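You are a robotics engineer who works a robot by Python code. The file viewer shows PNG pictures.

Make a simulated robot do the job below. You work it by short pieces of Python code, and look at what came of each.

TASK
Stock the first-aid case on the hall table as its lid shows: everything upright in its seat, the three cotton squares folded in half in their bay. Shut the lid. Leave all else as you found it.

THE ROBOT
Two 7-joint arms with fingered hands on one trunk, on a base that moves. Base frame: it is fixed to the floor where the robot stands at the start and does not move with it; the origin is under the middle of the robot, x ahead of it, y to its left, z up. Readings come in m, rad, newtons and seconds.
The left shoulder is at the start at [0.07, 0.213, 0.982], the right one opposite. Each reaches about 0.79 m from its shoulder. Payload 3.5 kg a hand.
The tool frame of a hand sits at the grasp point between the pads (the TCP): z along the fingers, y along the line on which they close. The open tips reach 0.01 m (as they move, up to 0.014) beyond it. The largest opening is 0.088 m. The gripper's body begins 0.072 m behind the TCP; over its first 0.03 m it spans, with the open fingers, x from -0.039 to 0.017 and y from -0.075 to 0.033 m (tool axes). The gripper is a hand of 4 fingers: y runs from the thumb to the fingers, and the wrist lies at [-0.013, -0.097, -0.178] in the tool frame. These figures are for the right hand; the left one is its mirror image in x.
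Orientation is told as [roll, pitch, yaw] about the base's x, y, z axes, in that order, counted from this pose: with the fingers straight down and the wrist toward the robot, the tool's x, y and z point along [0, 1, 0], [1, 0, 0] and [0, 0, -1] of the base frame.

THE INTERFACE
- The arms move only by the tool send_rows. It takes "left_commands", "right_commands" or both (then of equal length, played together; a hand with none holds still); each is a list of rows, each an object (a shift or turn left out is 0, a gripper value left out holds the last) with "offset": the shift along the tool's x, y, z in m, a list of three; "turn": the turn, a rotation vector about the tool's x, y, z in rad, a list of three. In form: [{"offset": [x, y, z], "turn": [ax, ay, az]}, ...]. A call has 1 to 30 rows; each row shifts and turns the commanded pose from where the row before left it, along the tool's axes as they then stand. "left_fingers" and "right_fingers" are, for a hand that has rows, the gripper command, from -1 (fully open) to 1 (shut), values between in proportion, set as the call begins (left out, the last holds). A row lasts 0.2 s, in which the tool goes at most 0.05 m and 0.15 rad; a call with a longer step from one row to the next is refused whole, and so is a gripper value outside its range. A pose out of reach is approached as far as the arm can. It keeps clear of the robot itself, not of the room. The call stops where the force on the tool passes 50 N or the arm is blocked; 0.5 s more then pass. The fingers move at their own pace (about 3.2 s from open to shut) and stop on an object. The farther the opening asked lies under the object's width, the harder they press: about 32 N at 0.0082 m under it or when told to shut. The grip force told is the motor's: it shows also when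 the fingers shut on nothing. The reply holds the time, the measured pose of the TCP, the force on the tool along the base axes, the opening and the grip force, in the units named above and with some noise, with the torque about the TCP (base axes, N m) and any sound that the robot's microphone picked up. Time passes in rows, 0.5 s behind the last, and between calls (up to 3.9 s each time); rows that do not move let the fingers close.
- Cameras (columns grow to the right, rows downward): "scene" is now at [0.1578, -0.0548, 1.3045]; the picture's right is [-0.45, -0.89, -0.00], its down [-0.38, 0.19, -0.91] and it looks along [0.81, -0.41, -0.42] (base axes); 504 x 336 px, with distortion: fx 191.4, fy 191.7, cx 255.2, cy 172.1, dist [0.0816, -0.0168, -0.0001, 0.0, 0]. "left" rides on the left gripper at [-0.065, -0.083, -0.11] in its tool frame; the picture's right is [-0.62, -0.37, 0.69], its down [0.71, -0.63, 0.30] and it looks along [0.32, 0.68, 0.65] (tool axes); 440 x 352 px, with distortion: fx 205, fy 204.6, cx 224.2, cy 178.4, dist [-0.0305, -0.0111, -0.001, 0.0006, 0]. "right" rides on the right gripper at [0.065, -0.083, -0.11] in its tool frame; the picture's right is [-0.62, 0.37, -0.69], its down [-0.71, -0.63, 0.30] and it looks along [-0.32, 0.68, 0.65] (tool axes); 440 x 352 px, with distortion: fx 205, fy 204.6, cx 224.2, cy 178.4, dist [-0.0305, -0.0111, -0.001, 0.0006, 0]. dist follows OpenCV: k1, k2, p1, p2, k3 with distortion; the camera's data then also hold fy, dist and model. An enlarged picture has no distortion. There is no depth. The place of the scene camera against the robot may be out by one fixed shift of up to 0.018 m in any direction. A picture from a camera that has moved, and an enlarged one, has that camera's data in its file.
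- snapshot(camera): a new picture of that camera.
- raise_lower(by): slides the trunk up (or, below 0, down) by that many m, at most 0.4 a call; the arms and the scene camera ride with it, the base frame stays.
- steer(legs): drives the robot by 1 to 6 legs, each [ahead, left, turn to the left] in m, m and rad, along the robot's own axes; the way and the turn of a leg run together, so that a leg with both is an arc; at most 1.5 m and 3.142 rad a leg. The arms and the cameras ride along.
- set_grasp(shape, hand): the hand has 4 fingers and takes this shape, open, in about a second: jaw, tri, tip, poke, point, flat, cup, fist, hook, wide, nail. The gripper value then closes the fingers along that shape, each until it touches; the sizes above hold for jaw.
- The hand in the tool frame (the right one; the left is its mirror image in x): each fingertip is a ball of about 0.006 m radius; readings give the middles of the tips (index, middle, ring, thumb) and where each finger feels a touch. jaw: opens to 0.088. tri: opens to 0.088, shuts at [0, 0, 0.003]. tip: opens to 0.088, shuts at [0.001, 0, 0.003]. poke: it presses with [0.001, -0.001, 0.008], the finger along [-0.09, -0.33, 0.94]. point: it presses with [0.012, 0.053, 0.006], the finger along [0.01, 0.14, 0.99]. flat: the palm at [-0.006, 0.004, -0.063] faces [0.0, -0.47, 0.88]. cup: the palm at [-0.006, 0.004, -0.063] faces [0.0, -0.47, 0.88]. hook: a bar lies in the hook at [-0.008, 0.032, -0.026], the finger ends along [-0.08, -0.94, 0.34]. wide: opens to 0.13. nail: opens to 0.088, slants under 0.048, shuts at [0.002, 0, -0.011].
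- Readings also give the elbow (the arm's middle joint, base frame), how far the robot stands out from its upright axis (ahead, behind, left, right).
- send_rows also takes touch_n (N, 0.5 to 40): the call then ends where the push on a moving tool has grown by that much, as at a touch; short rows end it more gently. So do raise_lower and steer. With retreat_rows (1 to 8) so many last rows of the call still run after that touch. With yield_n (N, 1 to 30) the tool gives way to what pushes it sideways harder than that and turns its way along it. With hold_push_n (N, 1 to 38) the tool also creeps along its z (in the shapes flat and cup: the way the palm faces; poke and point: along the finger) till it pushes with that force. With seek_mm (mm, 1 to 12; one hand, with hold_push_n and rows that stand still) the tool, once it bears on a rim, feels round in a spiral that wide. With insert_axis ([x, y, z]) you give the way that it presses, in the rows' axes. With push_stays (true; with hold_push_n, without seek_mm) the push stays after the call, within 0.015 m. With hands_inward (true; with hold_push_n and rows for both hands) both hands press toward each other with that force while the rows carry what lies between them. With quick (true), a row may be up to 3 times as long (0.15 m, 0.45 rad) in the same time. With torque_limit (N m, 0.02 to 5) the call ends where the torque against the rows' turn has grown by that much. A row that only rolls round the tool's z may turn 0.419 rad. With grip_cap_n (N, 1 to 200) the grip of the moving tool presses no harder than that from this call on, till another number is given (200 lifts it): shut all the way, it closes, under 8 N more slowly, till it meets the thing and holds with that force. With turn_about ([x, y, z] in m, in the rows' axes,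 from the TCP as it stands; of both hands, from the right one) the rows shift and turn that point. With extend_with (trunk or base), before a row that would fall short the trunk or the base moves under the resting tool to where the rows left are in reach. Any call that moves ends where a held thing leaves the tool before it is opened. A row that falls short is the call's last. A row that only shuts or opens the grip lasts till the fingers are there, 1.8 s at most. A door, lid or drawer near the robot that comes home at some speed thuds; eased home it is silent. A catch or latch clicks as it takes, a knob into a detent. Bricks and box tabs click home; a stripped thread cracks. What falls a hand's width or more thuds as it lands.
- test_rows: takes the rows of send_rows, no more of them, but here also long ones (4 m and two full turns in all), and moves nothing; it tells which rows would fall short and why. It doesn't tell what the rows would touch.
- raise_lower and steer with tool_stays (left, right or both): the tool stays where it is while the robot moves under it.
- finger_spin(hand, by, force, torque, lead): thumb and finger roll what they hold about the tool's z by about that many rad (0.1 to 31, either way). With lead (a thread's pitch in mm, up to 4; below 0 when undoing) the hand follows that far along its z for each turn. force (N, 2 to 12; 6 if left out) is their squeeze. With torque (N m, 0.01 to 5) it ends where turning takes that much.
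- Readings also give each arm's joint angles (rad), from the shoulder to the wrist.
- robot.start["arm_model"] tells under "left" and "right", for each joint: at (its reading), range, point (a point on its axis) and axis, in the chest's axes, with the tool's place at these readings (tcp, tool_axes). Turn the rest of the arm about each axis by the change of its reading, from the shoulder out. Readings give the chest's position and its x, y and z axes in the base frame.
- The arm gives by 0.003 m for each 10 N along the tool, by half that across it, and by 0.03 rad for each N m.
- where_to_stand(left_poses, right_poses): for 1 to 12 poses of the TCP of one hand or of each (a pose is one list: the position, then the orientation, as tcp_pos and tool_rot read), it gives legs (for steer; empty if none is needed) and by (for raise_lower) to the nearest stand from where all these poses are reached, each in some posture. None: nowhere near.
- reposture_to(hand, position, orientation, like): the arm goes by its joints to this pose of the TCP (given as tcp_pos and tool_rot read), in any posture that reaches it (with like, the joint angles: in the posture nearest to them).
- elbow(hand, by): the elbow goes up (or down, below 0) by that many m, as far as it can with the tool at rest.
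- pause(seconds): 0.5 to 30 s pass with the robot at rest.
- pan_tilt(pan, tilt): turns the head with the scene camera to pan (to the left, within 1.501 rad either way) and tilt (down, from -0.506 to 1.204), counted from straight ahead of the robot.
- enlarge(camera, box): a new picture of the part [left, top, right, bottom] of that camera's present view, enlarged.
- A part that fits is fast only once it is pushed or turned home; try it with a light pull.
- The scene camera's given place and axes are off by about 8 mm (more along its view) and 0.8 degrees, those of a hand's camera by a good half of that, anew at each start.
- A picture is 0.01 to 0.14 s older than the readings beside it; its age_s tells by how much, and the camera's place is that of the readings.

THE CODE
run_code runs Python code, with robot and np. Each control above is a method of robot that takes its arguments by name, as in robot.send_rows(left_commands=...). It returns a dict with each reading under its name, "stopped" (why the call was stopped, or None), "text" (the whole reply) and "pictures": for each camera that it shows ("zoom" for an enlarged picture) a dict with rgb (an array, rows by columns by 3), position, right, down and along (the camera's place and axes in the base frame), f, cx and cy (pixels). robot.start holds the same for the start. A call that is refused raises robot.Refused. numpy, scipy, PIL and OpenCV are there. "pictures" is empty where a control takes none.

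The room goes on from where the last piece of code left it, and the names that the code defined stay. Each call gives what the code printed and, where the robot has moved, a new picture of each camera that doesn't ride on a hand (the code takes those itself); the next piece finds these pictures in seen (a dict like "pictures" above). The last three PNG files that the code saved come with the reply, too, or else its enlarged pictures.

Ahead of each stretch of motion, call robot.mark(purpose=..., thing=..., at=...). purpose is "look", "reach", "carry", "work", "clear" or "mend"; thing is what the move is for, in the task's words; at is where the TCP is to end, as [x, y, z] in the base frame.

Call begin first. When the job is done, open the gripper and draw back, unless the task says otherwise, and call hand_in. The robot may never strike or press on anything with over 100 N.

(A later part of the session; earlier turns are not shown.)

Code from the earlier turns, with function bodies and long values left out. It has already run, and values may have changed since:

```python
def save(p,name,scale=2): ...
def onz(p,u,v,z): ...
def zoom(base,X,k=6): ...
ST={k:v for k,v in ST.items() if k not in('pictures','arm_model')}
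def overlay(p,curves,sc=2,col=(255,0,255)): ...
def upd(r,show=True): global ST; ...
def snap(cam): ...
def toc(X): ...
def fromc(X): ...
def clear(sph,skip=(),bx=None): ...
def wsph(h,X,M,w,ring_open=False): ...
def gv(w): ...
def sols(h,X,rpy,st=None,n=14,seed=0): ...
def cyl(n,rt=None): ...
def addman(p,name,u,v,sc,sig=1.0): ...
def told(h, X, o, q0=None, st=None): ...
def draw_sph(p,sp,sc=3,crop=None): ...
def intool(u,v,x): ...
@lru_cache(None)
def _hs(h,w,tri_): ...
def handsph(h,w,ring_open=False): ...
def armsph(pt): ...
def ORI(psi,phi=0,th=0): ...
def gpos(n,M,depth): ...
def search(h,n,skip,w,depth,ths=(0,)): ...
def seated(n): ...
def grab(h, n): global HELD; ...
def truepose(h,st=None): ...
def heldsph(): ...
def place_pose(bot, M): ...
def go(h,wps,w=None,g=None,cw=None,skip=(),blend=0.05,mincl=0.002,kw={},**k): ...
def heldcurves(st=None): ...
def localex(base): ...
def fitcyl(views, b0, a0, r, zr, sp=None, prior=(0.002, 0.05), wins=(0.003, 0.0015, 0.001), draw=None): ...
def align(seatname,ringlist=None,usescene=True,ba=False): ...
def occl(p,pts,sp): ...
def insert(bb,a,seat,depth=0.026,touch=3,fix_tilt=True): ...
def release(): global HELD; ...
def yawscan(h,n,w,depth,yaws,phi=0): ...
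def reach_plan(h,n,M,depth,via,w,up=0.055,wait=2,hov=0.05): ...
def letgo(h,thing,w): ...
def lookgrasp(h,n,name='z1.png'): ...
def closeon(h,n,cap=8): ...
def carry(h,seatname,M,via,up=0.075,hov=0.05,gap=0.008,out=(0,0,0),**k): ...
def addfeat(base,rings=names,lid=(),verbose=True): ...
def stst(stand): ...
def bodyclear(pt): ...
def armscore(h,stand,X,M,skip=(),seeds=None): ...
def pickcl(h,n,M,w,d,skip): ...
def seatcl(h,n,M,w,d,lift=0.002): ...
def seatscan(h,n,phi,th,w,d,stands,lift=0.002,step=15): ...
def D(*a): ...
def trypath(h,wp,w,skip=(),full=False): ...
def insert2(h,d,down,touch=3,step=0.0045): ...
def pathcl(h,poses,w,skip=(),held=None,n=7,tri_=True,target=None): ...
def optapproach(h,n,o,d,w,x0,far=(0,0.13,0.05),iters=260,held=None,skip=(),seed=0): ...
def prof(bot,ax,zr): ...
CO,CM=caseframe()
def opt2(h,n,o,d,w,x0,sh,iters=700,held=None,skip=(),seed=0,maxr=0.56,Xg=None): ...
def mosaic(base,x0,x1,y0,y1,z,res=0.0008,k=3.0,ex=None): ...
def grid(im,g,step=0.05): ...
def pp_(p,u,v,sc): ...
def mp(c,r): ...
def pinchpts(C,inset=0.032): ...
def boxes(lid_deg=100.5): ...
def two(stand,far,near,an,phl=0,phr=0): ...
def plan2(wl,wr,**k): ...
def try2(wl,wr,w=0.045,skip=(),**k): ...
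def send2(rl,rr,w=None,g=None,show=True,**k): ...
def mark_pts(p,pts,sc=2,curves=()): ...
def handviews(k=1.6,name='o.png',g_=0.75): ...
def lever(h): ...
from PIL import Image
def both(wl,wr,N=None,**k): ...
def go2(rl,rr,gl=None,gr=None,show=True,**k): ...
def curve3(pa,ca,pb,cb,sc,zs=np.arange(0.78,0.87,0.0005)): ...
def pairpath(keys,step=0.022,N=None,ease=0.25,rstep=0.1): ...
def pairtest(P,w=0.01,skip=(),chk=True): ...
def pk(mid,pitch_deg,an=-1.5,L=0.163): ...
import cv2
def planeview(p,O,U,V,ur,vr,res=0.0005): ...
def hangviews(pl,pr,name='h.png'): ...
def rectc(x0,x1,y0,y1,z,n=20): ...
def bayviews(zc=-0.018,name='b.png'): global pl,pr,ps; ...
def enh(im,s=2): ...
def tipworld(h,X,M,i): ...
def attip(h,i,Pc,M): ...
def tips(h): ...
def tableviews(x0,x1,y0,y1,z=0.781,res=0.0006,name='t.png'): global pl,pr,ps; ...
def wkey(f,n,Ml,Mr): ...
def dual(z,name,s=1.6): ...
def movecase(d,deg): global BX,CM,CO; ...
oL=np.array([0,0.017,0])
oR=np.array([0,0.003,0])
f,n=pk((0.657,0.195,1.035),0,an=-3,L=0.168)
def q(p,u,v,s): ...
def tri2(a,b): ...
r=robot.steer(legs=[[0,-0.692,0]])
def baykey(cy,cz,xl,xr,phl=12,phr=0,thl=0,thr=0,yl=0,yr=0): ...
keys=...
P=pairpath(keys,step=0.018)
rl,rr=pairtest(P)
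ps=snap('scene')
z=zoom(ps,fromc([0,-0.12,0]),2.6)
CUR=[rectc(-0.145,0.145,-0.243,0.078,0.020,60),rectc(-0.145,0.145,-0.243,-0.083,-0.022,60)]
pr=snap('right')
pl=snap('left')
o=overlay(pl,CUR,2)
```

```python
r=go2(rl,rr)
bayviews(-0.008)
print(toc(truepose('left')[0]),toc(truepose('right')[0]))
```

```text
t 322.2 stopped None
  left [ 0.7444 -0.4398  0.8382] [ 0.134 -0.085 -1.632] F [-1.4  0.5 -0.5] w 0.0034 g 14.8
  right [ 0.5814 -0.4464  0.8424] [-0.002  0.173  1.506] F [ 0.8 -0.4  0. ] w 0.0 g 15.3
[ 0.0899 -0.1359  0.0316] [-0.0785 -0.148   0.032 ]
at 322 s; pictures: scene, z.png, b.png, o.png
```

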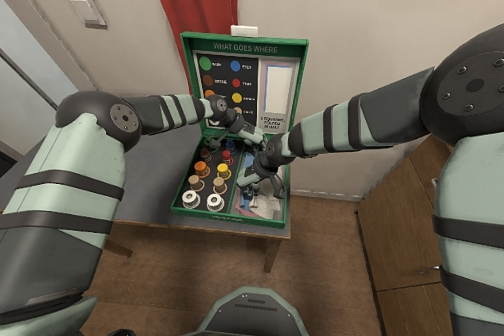

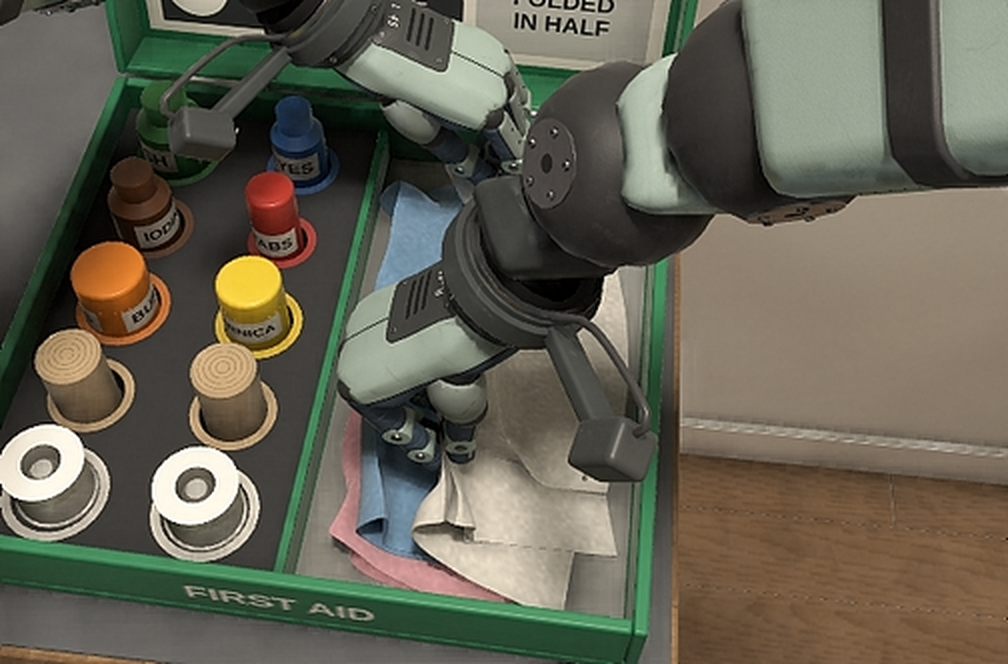

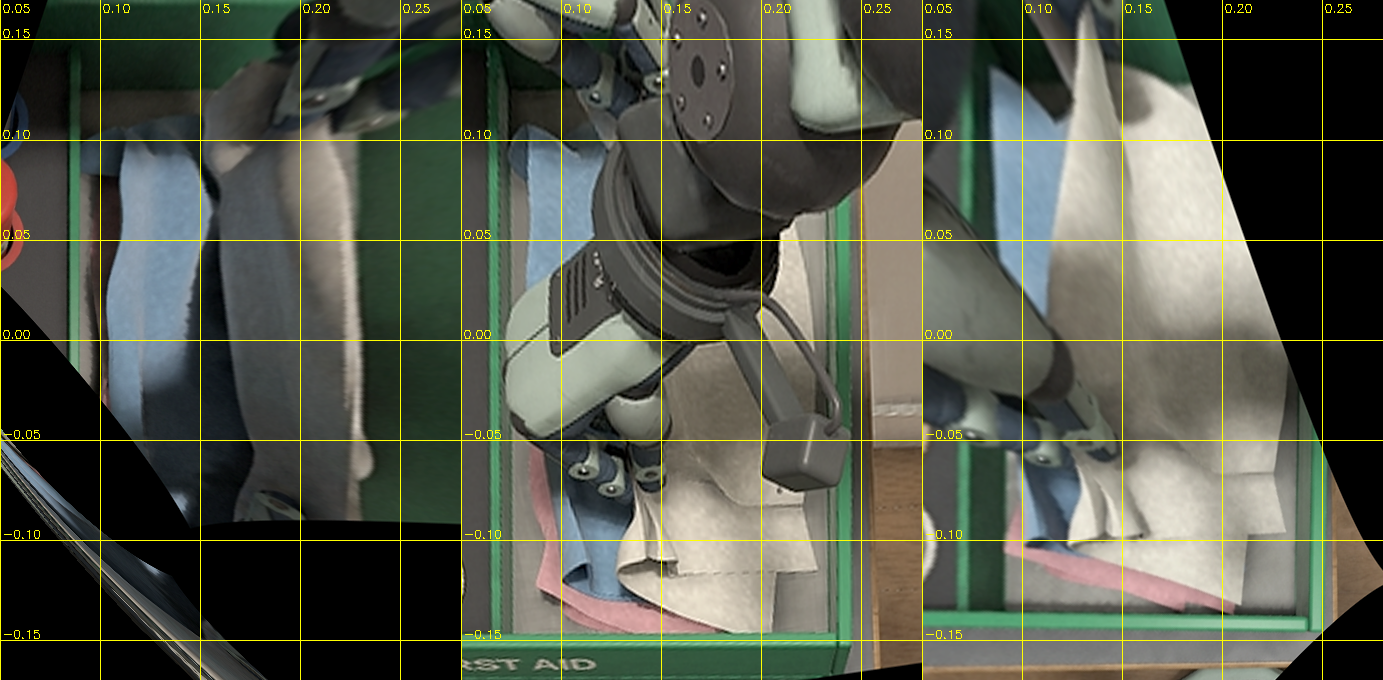

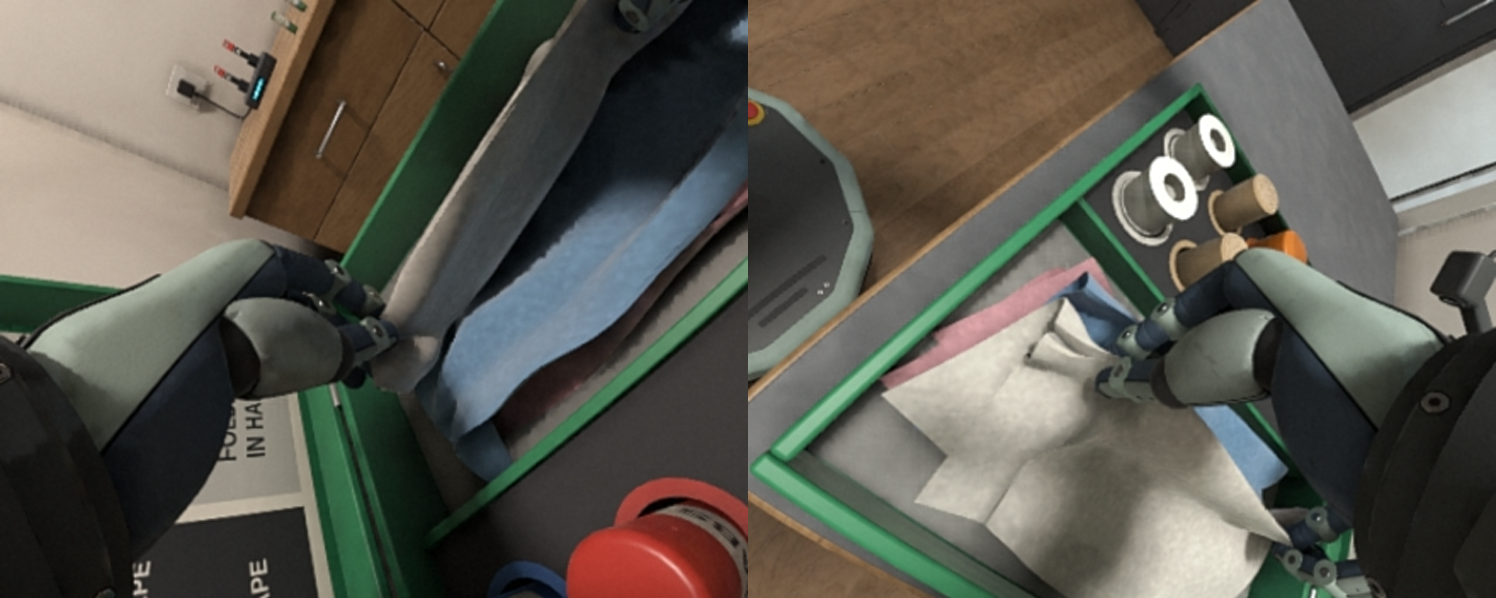

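```python
keys=[baykey(-0.134,0.023,0.091,-0.080,phl=8,thl=-5,thr=10,yl=0.015,yr=0.003),baykey(-0.121,0.012,0.092,-0.081,phl=8,thl=-4,thr=7,yl=0.015,yr=0.003)]
P=pairpath(keys,N=7); rl,rr=pairtest(P,w=0.005)
robot.mark(purpose='carry',thing='white cotton square',at=[float(v) for v in keys[-1][2]])
r=go2(rl,rr)
bayviews(-0.008)
print(toc(truepose('left')[0]),toc(truepose('right')[0]))
```

```text
rows 7 spacing [0.1634 0.1642 0.1658 0.1671 0.1673] max step 0.007
['every row is in reach']
7 rows; ik err 0.0 q [ 1.83  0.17  0.34  0.99 -0.5  -0.76 -1.38] elbow [ 0.5  -0.22  1.13] [('foam', 10, 6), ('floor', 22, 6), ('tabs', 28, 6), ('eyes', 29, 6), ('table', 30, 6), ('eyescap', 30, 6)]
7 rows; ik err 0.0 q [ 2.1   0.02  0.71  1.71  0.14 -0.29 -1.24] elbow [ 0.48 -0.68  1.21] [('foam', 23, 6), ('floor', 25, 6), ('crepe2', 29, 6), ('table', 33, 6), ('tape2', 33, 6), ('arnica', 54, 6)]
t 324.0 stopped None
  left [ 0.7475 -0.4097  0.819 ] [ 0.136 -0.071 -1.635] F [-2.8  0.5  0. ] w 0.0034 g 15.4
  right [ 0.5812 -0.4156  0.8223] [-0.002  0.131  1.508] F [ 2.3 -0.2  0. ] w 0.0 g 14.9
[ 0.0915 -0.1056  0.0124] [-0.0807 -0.1171  0.012 ]
at 324 s; pictures: scene, z.png, b.png, o.png
```

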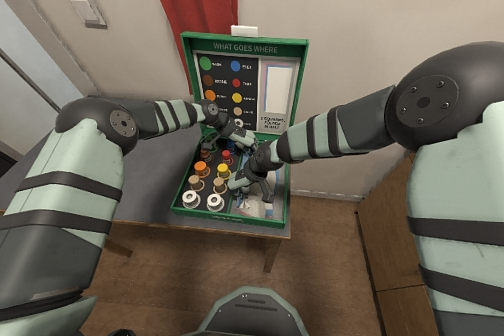

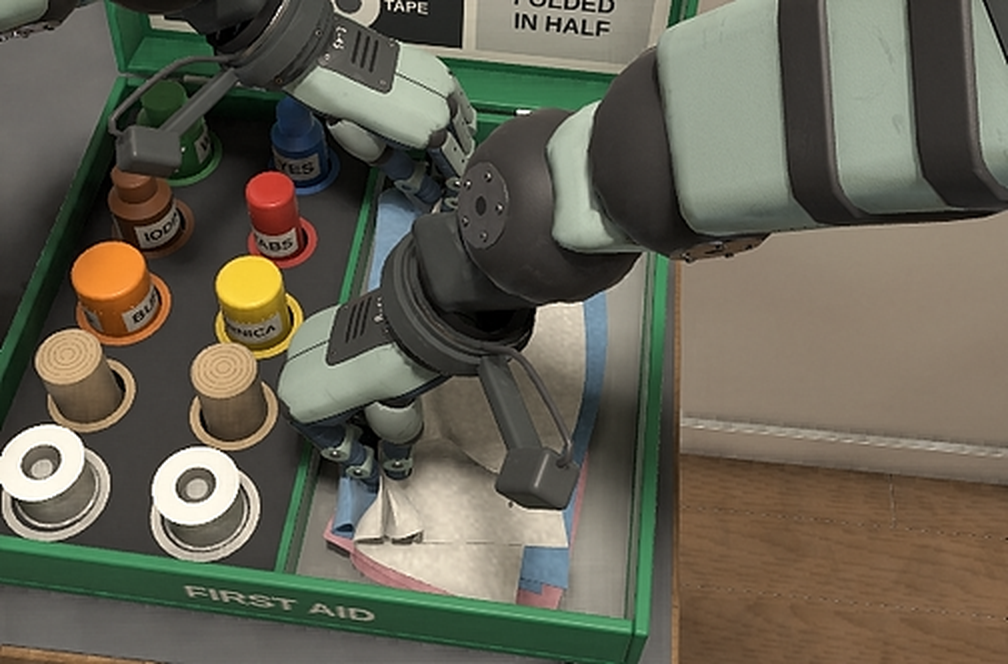

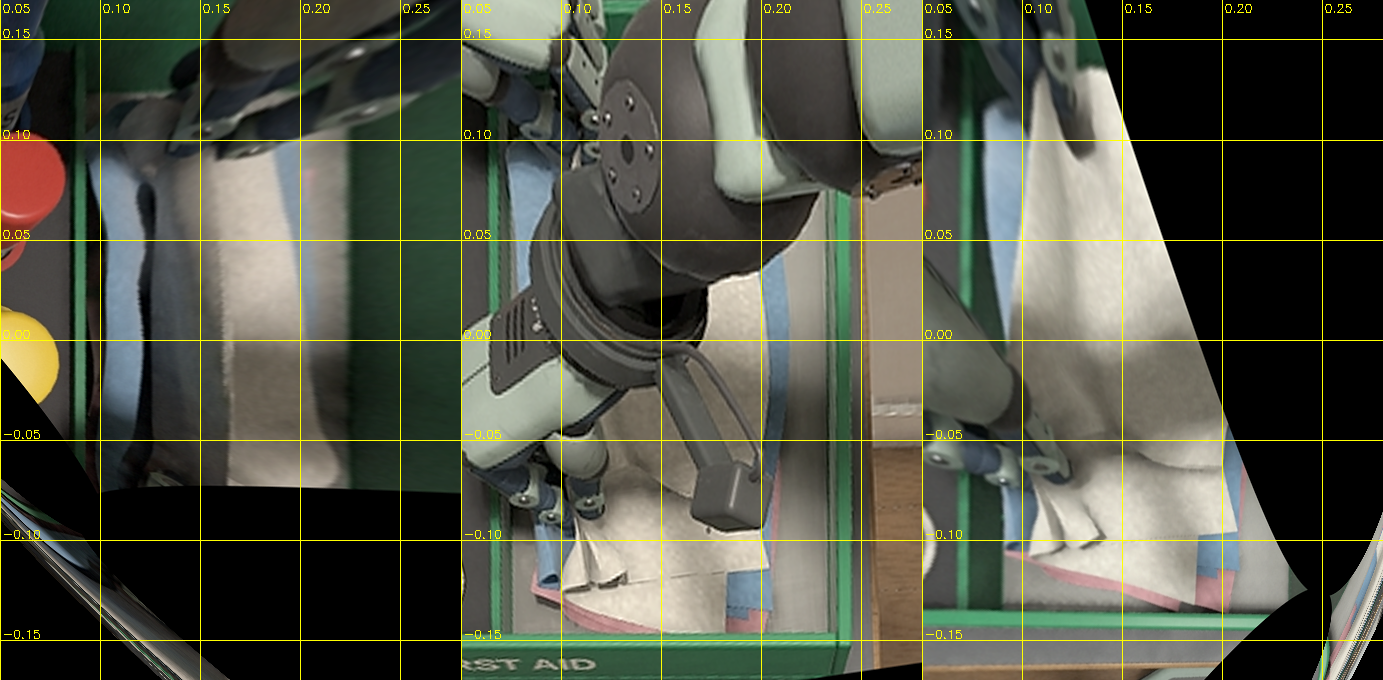

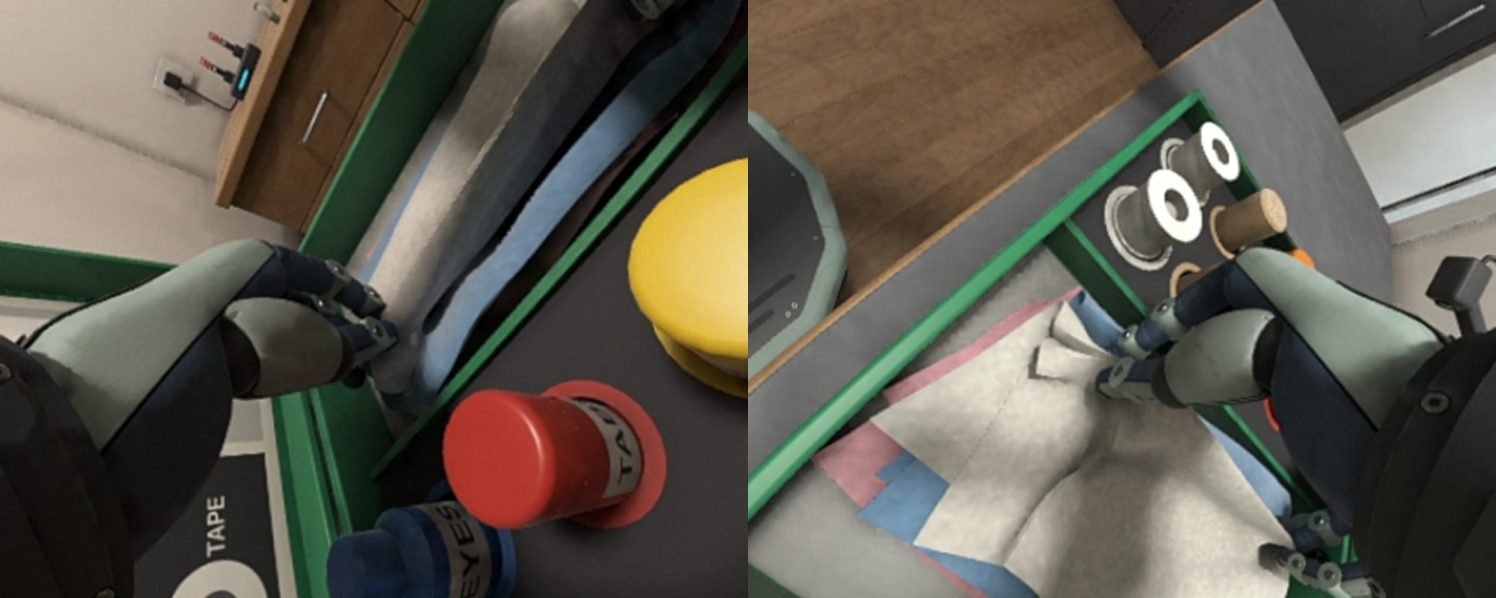

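```python
keys=[baykey(-0.128,0.008,0.091,-0.080,phl=8,thl=-7,thr=14,yl=0.015,yr=0.003),baykey(-0.143,0.007,0.091,-0.080,phl=8,thl=-10,thr=22,yl=0.015,yr=0.003)]
P=pairpath(keys,N=6); rl,rr=pairtest(P,w=0.005)
robot.mark(purpose='work',thing='white cotton square',at=[float(v) for v in keys[-1][2]])
r=go2(rl,rr)
bayviews(-0.008)
print(tips('left'),tips('right'))
```

```text
rows 6 spacing [0.1662 0.1657 0.1652 0.1655 0.1656] max step 0.006
['every row is in reach']
6 rows; ik err 0.0 q [ 1.76  0.18  0.41  0.94 -0.55 -0.76 -1.37] elbow [ 0.51 -0.22  1.11] [('foam', 10, 0), ('floor', 16, 5), ('table', 24, 5), ('tabs', 27, 0), ('eyes', 30, 0), ('eyescap', 31, 0)]
6 rows; ik err 0.0 q [ 2.14 -0.12  0.71  1.62  0.33 -0.44 -1.2 ] elbow [ 0.47 -0.63  1.22] [('floor', 19, 5), ('foam', 22, 0), ('table', 27, 5), ('crepe2', 28, 0), ('tape2', 32, 1), ('arnica', 50, 2)]
t 325.7 stopped None
  left [ 0.7463 -0.4317  0.8143] [ 0.138 -0.169 -1.646] F [-2.3  0.6 -0.4] w 0.0034 g 15.1
  right [ 0.5797 -0.4391  0.8178] [-0.012  0.384  1.499] F [1.8 0.  0.5] w 0.0 g 14.8
[array([ 0.0867, -0.1523,  0.0079]), array([ 0.101 , -0.1345,  0.008 ]), array([ 0.1142, -0.1407,  0.0136]), array([ 0.0862, -0.1416,  0.013 ])] [array([-0.0831, -0.1394,  0.0027]), array([-0.0717, -0.1393,  0.0021]), array([-0.0579, -0.141 ,  0.0069]), array([-0.0792, -0.1493,  0.0064])]
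at 326 s; pictures: scene, z.png, b.png, o.png
```

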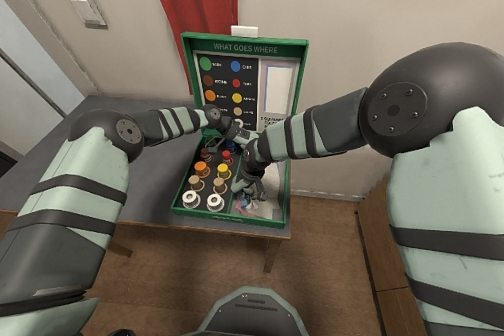

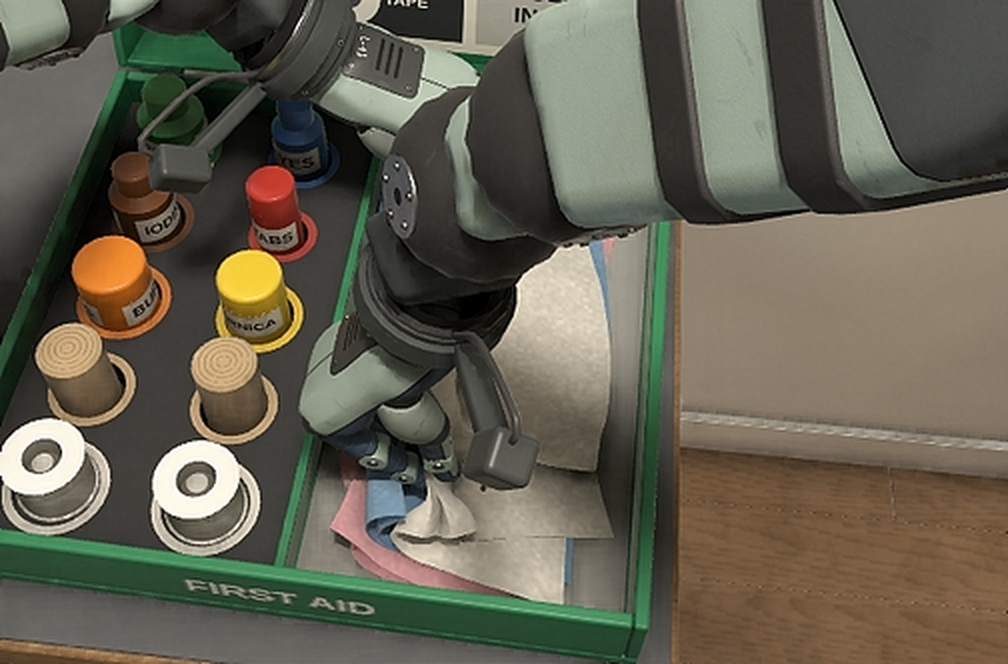

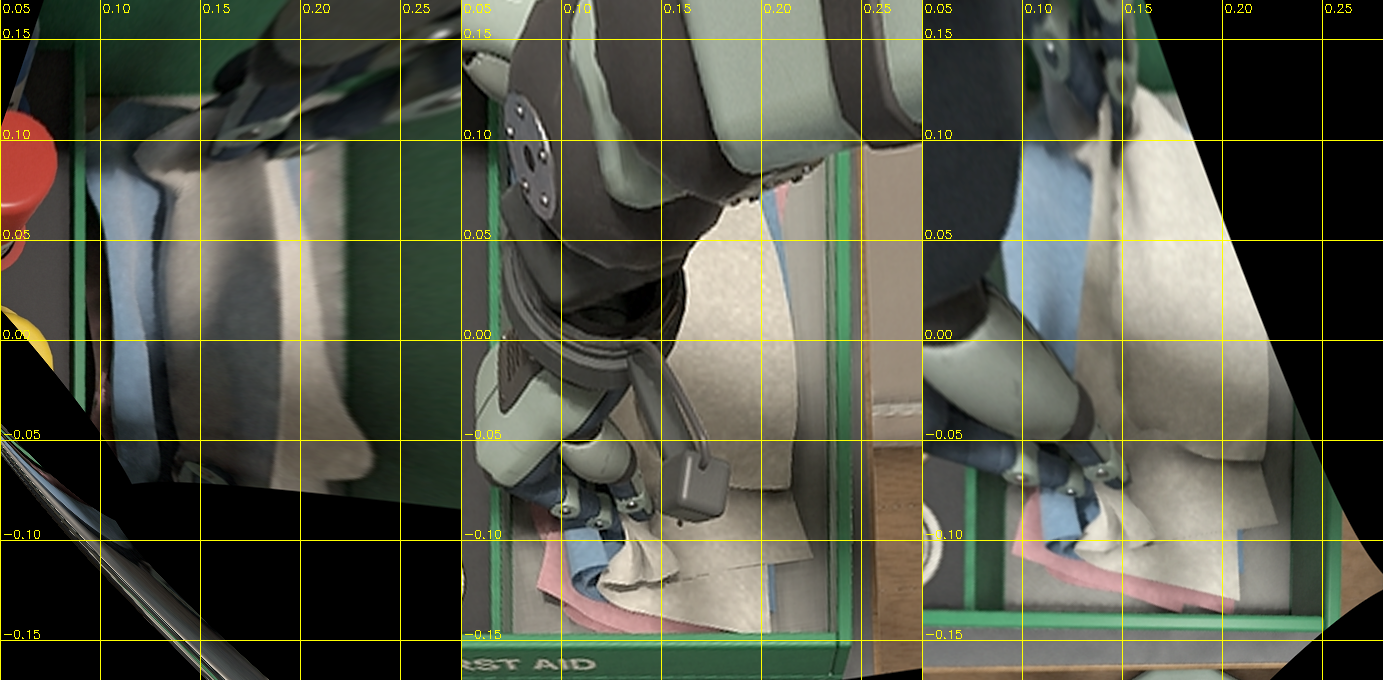

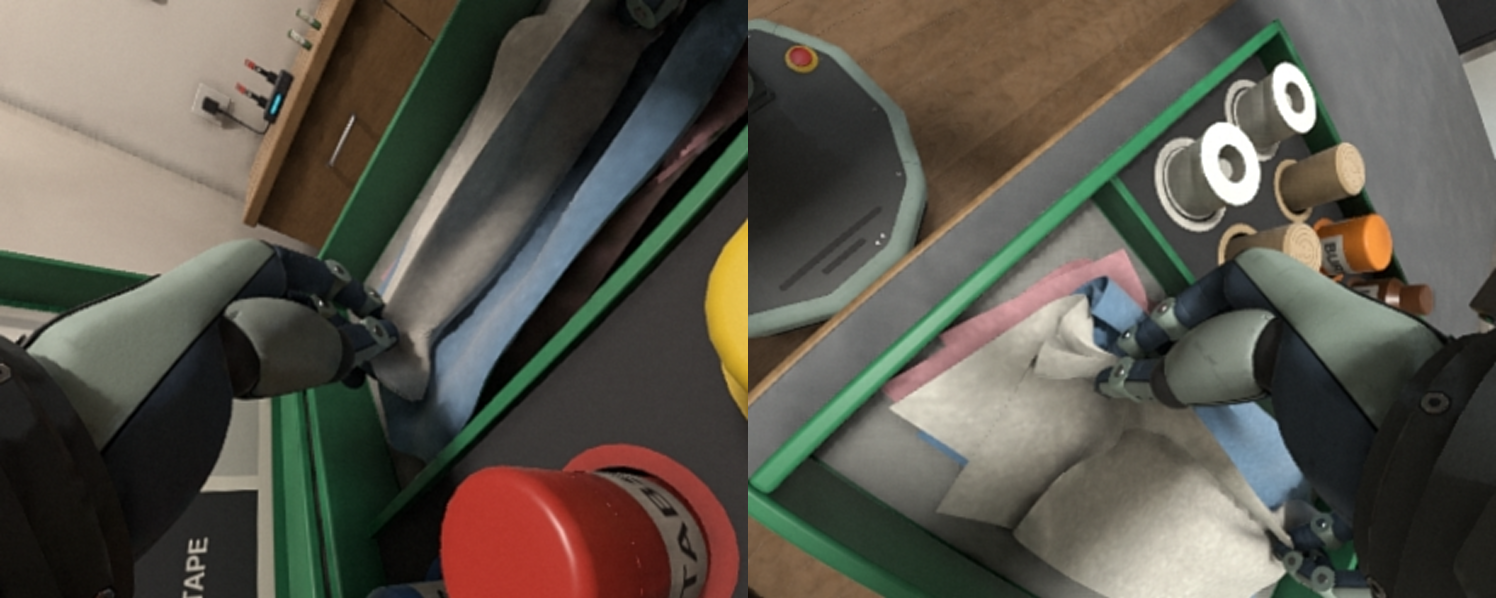

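```python
an=np.degrees(np.arctan2(CM[1,0],CM[0,0]))
def trail(y,z,thl,thr,w=0.026,xl=0.091,xr=-0.080,dyl=0,dzl=0):
    Ml=D(-90+an,5,thl); Mr=D(90+an,0,thr); s=w/2+0.006
    a=told('left',fromc([xl,y+dyl,z+dzl])-Ml@np.array([0,s,0.003]),Ml); b=told('right',fromc([xr,y,z])-Mr@np.array([0,-s,0.002]),Mr)
    return (a[0],a[1],b[0],b[1])
keys=[trail(-0.154,0.018,-3,8,dyl=0.003,dzl=-0.002)]
P=pairpath(keys,N=5,ease=0.15); rl,rr=pairtest(P,w=0.026)
robot.mark(purpose='work',thing='white cotton square',at=[float(v) for v in keys[-1][2]])
r=go2(rl,rr,gl=gv(0.026),gr=gv(0.026))
bayviews(-0.008)
print(tips('left'),tips('right'))
```

```text
rows 5 spacing [0.1665 0.166  0.1655 0.1651 0.1648] max step 0.003
['every row is in reach']
5 rows; ik err 0.0 q [ 1.82  0.1   0.37  0.93 -0.46 -0.82 -1.31] elbow [ 0.51 -0.24  1.13] [('floor', 17, 0), ('foam', 17, 0), ('table', 25, 0), ('cB', 35, 0), ('eyescap', 39, 0), ('lidB', 40, 0)]
5 rows; ik err 0.0 q [ 2.12  0.07  0.72  1.74  0.17 -0.31 -1.27] elbow [ 0.48 -0.69  1.22] [('floor', 17, 0), ('table', 25, 0), ('foam', 25, 0), ('crepe2', 38, 0), ('tape2', 40, 0), ('cF', 54, 0)]
t 327.3 stopped None
  left [ 0.7458 -0.4364  0.8239] [ 0.086 -0.049 -1.627] F [-0.7  0.6 -0.9] w 0.0276 g 0.0
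  right [ 0.5811 -0.4333  0.8272] [0.    0.136 1.505] F [ 0.1 -0.5  0.1] w 0.0257 g 0.1
[array([ 0.0865, -0.1517,  0.0151]), array([ 0.1016, -0.1512,  0.0159]), array([ 0.114 , -0.1513,  0.0201]), array([ 0.0922, -0.112 ,  0.0138])] [array([-0.0846, -0.1162,  0.0112]), array([-0.071 , -0.1159,  0.0122]), array([-0.0567, -0.1158,  0.0145]), array([-0.0795, -0.1546,  0.0182])]
at 327 s; pictures: scene, z.png, b.png, o.png
```

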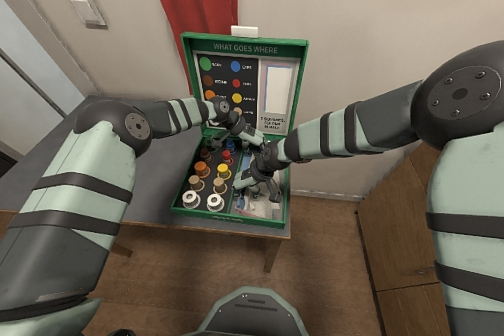

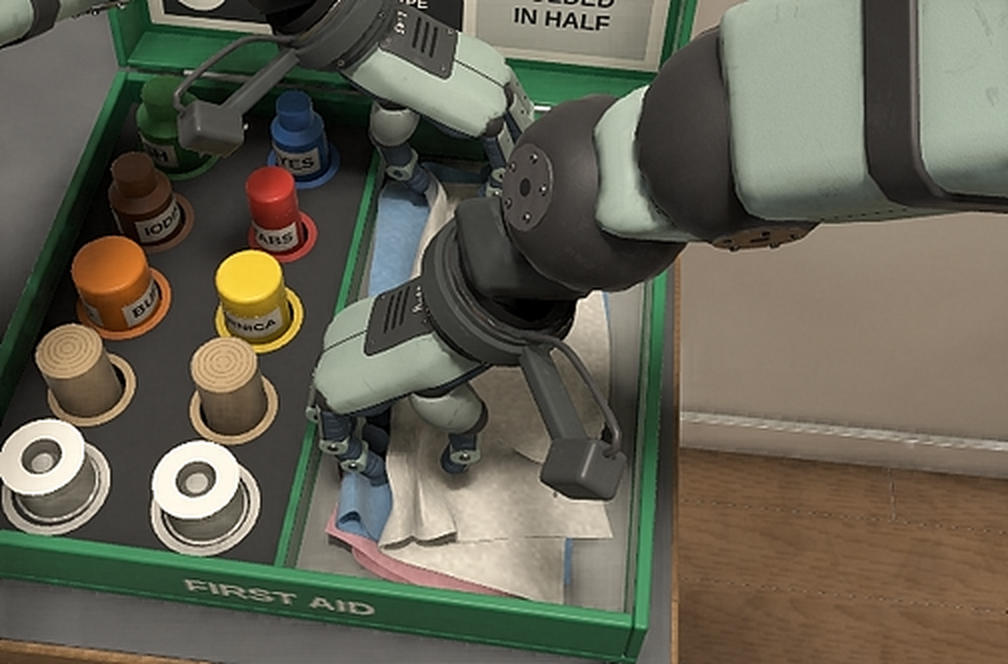

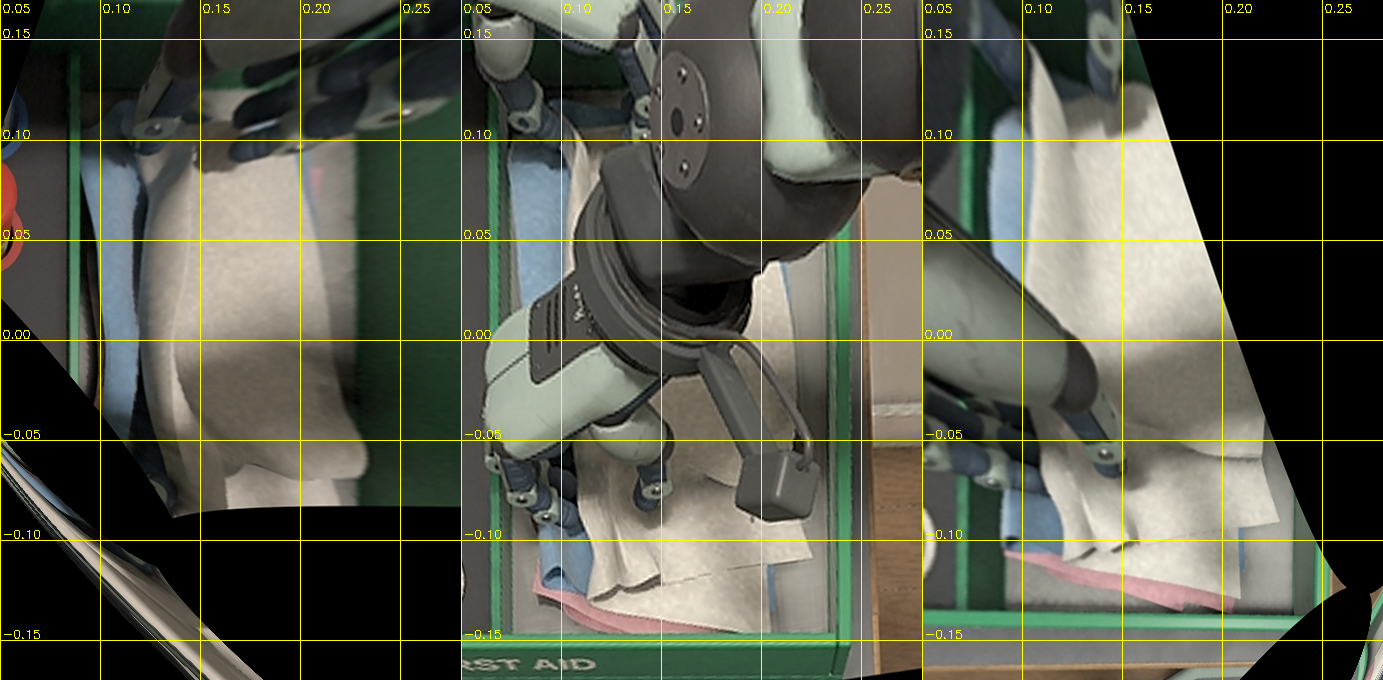

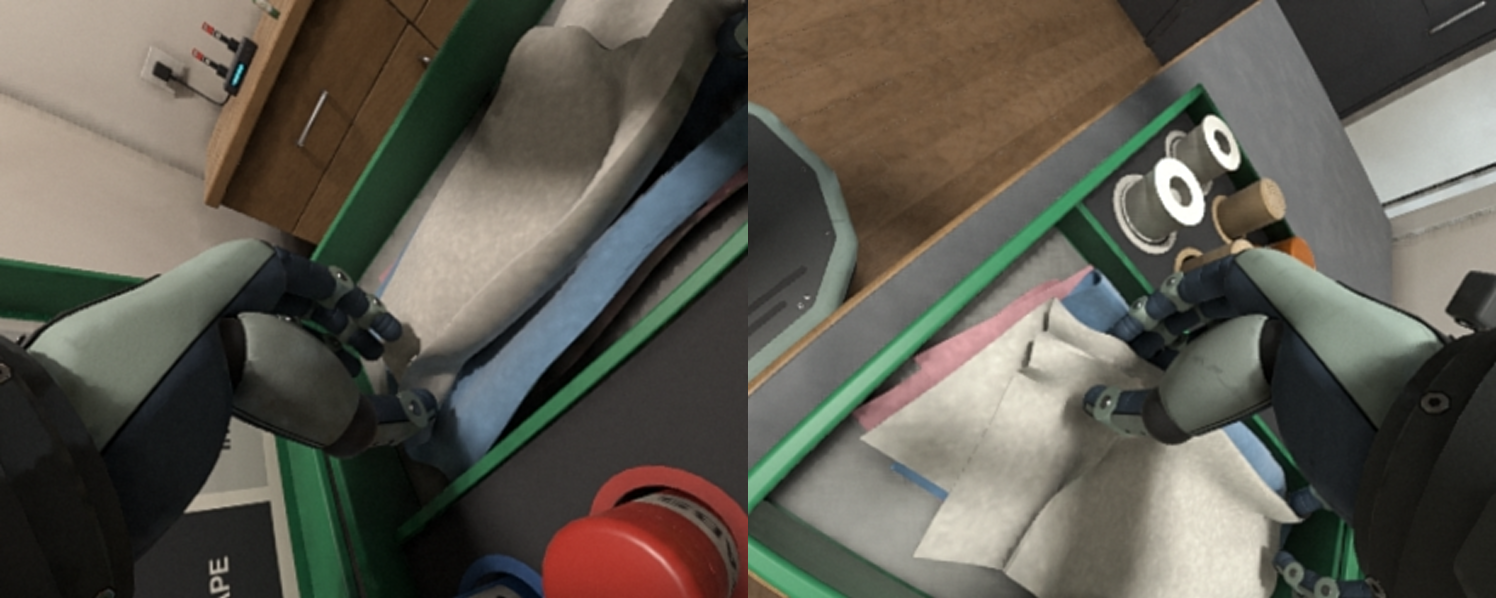

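```python
keys=[trail(-0.134,0.014,4,-3,dzl=-0.001),trail(-0.116,0.0095,10,-10,dzl=-0.001)]
P=pairpath(keys,N=7,ease=0.2); rl,rr=pairtest(P,w=0.026)
```

```text
rows 7 spacing [0.1647 0.1646 0.1643 0.164  0.164 ] max step 0.008
['every row is in reach']
7 rows; ik err 0.0 q [ 1.91  0.02  0.24  0.99 -0.34 -0.82 -1.32] elbow [ 0.5  -0.26  1.15] [('foam', 6, 6), ('floor', 22, 6), ('eyes', 24, 6), ('tabs', 27, 6), ('eyescap', 28, 6), ('table', 30, 6)]
7 rows; ik err 0.0 q [ 1.98  0.17  0.7   1.75 -0.1  -0.18 -1.37] elbow [ 0.49 -0.72  1.18] [('foam', 9, 6), ('crepe2', 19, 6), ('tape2', 23, 6), ('floor', 24, 6), ('table', 32, 6), ('arnica', 50, 6)]
at 327 s; pictures: scene
```

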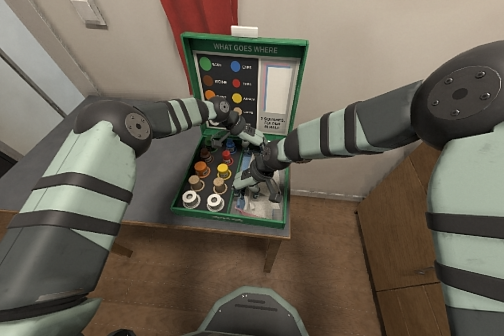

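```python
keys=[trail(-0.134,0.015,4,-3,dzl=-0.002),trail(-0.116,0.011,11,-11,dzl=-0.002)]
P=pairpath(keys,N=7,ease=0.2); rl,rr=P[0][0],P[1][0]
robot.mark(purpose='work',thing='white cotton square',at=[float(v) for v in keys[-1][2]])
r=go2(rl,rr,touch_n=3)
bayviews(-0.008)
print(tips('left'),tips('right'))
```

```text
t 329.3 stopped None
  left [ 0.7471 -0.4022  0.8219] [ 0.077  0.187 -1.606] F [-0.4  0.5 -0.5] w 0.0276 g 0.1
  right [ 0.583  -0.3972  0.8251] [-0.005 -0.185  1.51 ] F [ 0.2 -0.7  0.3] w 0.0257 g 0.0
[array([ 0.0863, -0.1167,  0.0086]), array([ 0.1015, -0.1161,  0.0095]), array([ 0.1139, -0.1168,  0.0134]), array([ 0.0912, -0.0777,  0.0166])] [array([-0.085 , -0.0786,  0.0163]), array([-0.0714, -0.0786,  0.0175]), array([-0.0571, -0.0792,  0.0197]), array([-0.0797, -0.1172,  0.0108])]
at 329 s; pictures: scene, z.png, b.png, o.png
```

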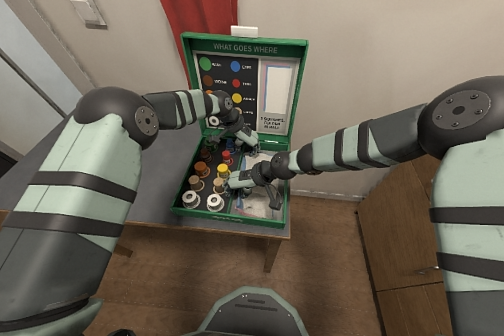

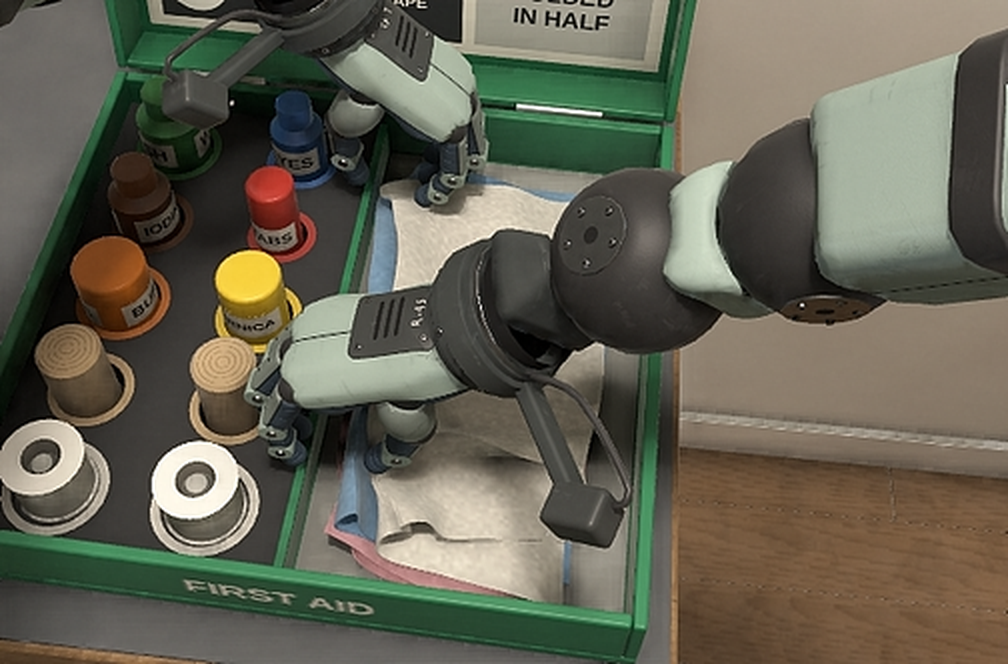

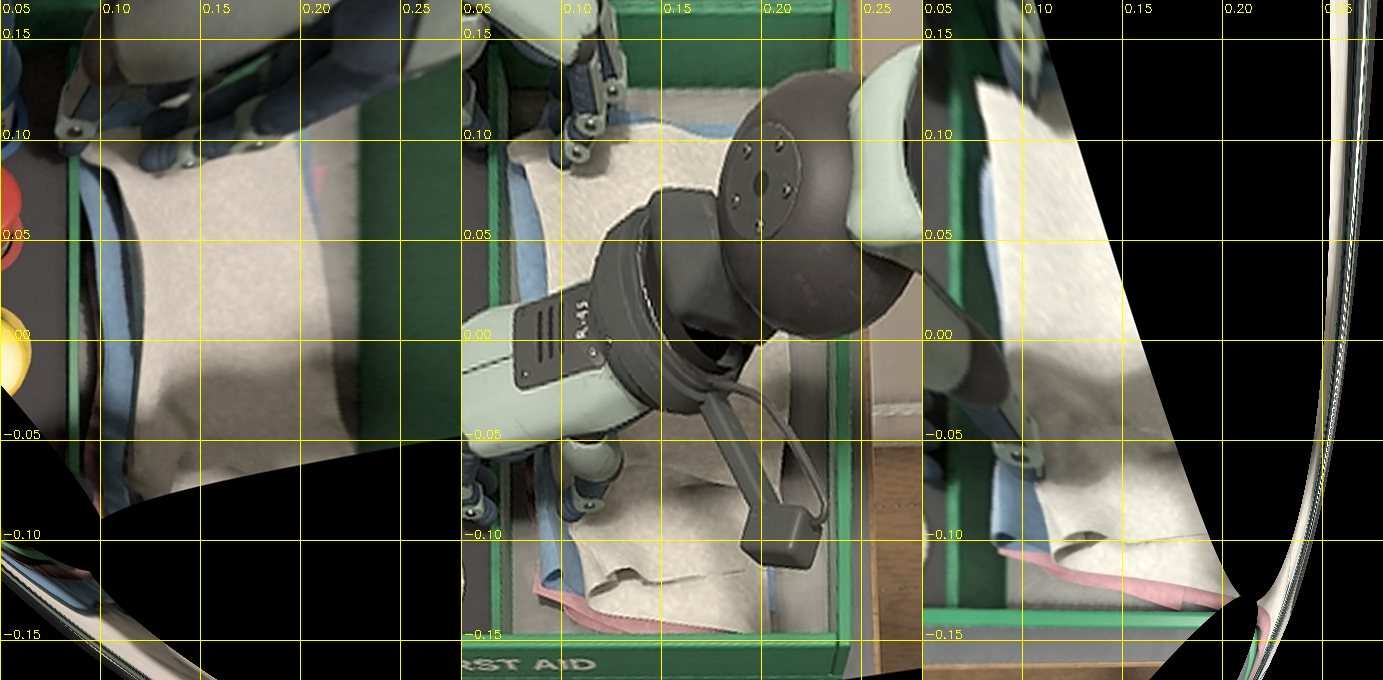

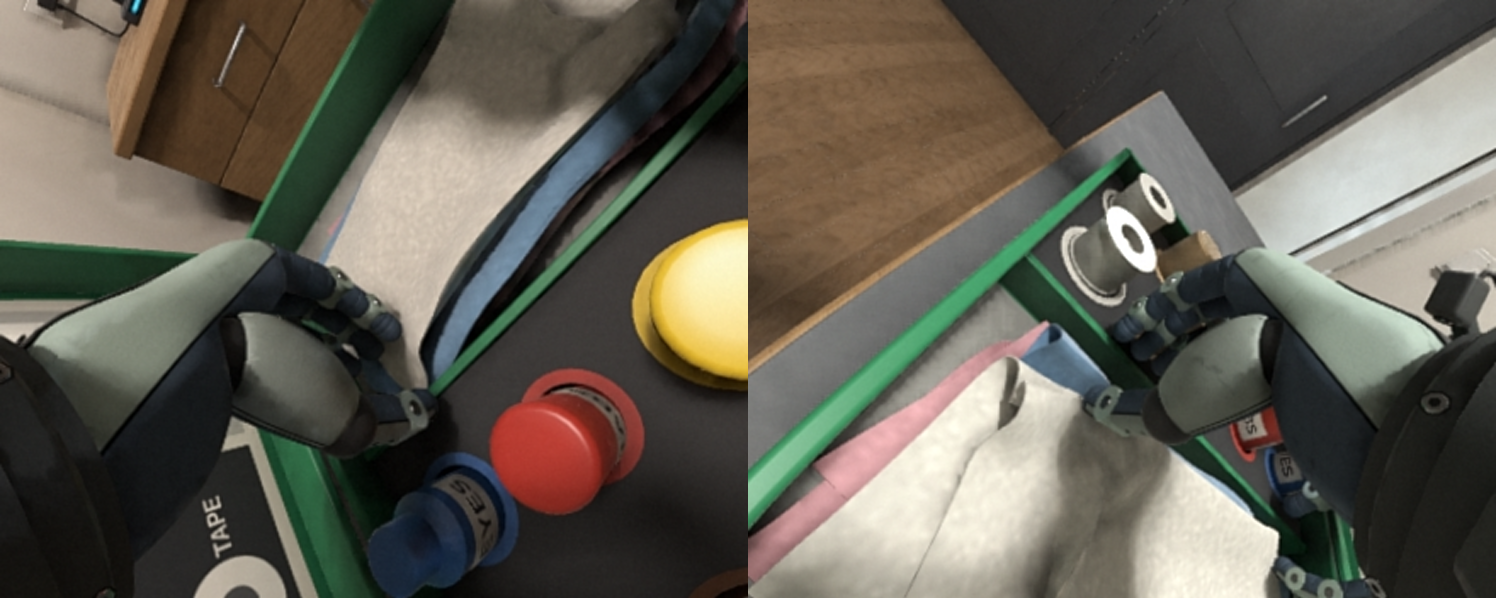

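```python
def ltip(x,y,z,th,ph=3,w=0.027):
    M=D(-90+an,ph,th); return told('left',fromc([x,y,z])-M@np.array([-0.005,w/2+0.006,0.003]),M)
def rthumb(x,y,z,th,w=0.026):
    M=D(90+an,0,th); return told('right',fromc([x,y,z])-M@np.array([0,-w/2-0.006,0.002]),M)
for y in (-0.2,-0.207):
  for th in (-11,-7):
    for x in (-0.07,-0.103):
        b=rthumb(x,y,-0.008,th); c=clear(wsph('right',b[0],b[1],0.026,True)); print(y,th,x,sorted([(round(v*1000),n) for n,v in c.items()])[:3])
a1=ltip(0.08,-0.135,0.022,11); b1=rthumb(-0.078,-0.14,0.026,-11)
a2=ltip(0.062,-0.172,0.016,11); b2=rthumb(-0.072,-0.19,0.022,-11)
a3=ltip(0.058,-0.178,-0.002,11); b3=rthumb(-0.071,-0.200,0.0,-11)
keys=[(a[0],a[1],b[0],b[1]) for a,b in ((a1,b1),(a2,b2),(a3,b3))]
P=pairpath(keys,step=0.016); rl,rr=pairtest(P,w=0.026)
```

```text
-0.2 -11 -0.07 [(6, 'floor'), (14, 'table'), (16, 'cR')]
-0.2 -11 -0.103 [(6, 'floor'), (14, 'table'), (16, 'cR')]
-0.2 -7 -0.07 [(6, 'floor'), (14, 'table'), (19, 'cR')]
-0.2 -7 -0.103 [(6, 'floor'), (14, 'table'), (19, 'cR')]
-0.207 -11 -0.07 [(6, 'floor'), (9, 'cR'), (14, 'table')]
-0.207 -11 -0.103 [(6, 'floor'), (10, 'cR'), (14, 'table')]
-0.207 -7 -0.07 [(6, 'floor'), (12, 'cR'), (14, 'table')]
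-0.207 -7 -0.103 [(6, 'floor'), (12, 'cR'), (14, 'table')]
rows 9 spacing [0.1635 0.1568 0.1427 0.133  0.131 ] max step 0.017
['every row is in reach']
9 rows; ik err 0.0 q [ 1.94 -0.07  0.33  1.09 -0.22 -0.74 -1.3 ] elbow [ 0.5  -0.29  1.16] [('foam', 9, 0), ('floor', 12, 8), ('table', 20, 8), ('eyes', 27, 0), ('tabs', 30, 0), ('eyescap', 30, 0)]
9 rows; ik err 0.0 q [ 2.03  0.34  0.51  1.84 -0.24 -0.25 -1.51] elbow [ 0.48 -0.77  1.19] [('foam', 13, 0), ('floor', 14, 8), ('cR', 18, 8), ('table', 22, 8), ('crepe2', 22, 0), ('tape2', 27, 0)]
at 329 s; pictures: scene
```

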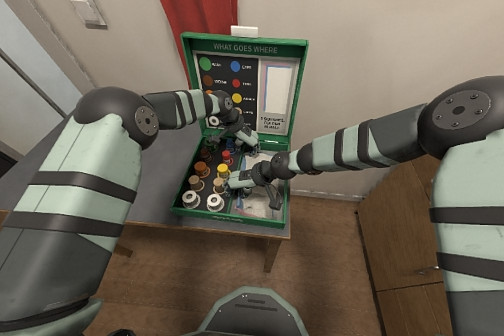

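```python
a3=ltip(0.064,-0.180,0.0,11); b3=rthumb(-0.074,-0.207,0.002,-12)
a2=ltip(0.066,-0.172,0.016,11); b2=rthumb(-0.075,-0.196,0.022,-12)
keys=[(a[0],a[1],b[0],b[1]) for a,b in ((a1,b1),(a2,b2),(a3,b3))]
P=pairpath(keys,step=0.016); rl,rr=pairtest(P,w=0.026)
robot.mark(purpose='mend',thing='white cotton square',at=[float(v) for v in b3[0]])
r=go2(rl,rr)
bayviews(-0.012)
print(tips('left'),tips('right'))
z1=robot.enlarge(camera='right',box=[60,150,300,342])['pictures']['zoom']; dual(z1,'z1.png',1.8)
```

```text
rows 9 spacing [0.1633 0.1565 0.1476 0.1423 0.1411] max step 0.018
['every row is in reach']
9 rows; ik err 0.0 q [ 1.92 -0.08  0.33  1.04 -0.22 -0.77 -1.29] elbow [ 0.5  -0.3   1.16] [('foam', 9, 0), ('floor', 14, 8), ('table', 22, 8), ('eyes', 27, 0), ('tabs', 30, 0), ('eyescap', 31, 0)]
9 rows; ik err 0.0 q [ 2.04  0.37  0.5   1.86 -0.26 -0.26 -1.53] elbow [ 0.47 -0.78  1.19] [('cR', 12, 8), ('foam', 13, 0), ('floor', 16, 8), ('crepe2', 22, 0), ('table', 24, 8), ('tape2', 27, 0)]
t 332.1 stopped None
  left [ 0.7218 -0.4633  0.8138] [ 0.051  0.197 -1.616] F [-0.7  0.6 -0.6] w 0.0276 g 0.2
  right [ 0.5827 -0.4891  0.816 ] [ 0.005 -0.208  1.507] F [ 0.2 -0.3  0.5] w 0.0257 g 0.0
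[array([ 0.064 , -0.1791,  0.0004]), array([ 0.0792, -0.1786,  0.0008]), array([ 0.0917, -0.1794,  0.0044]), array([ 0.0693, -0.1402,  0.0086])] [array([-0.0792, -0.1701,  0.0083]), array([-0.0656, -0.1702,  0.0093]), array([-0.0513, -0.1709,  0.0115]), array([-0.074 , -0.2086,  0.0018])]
at 332 s; pictures: scene, b.png, o.png, z1.png
```

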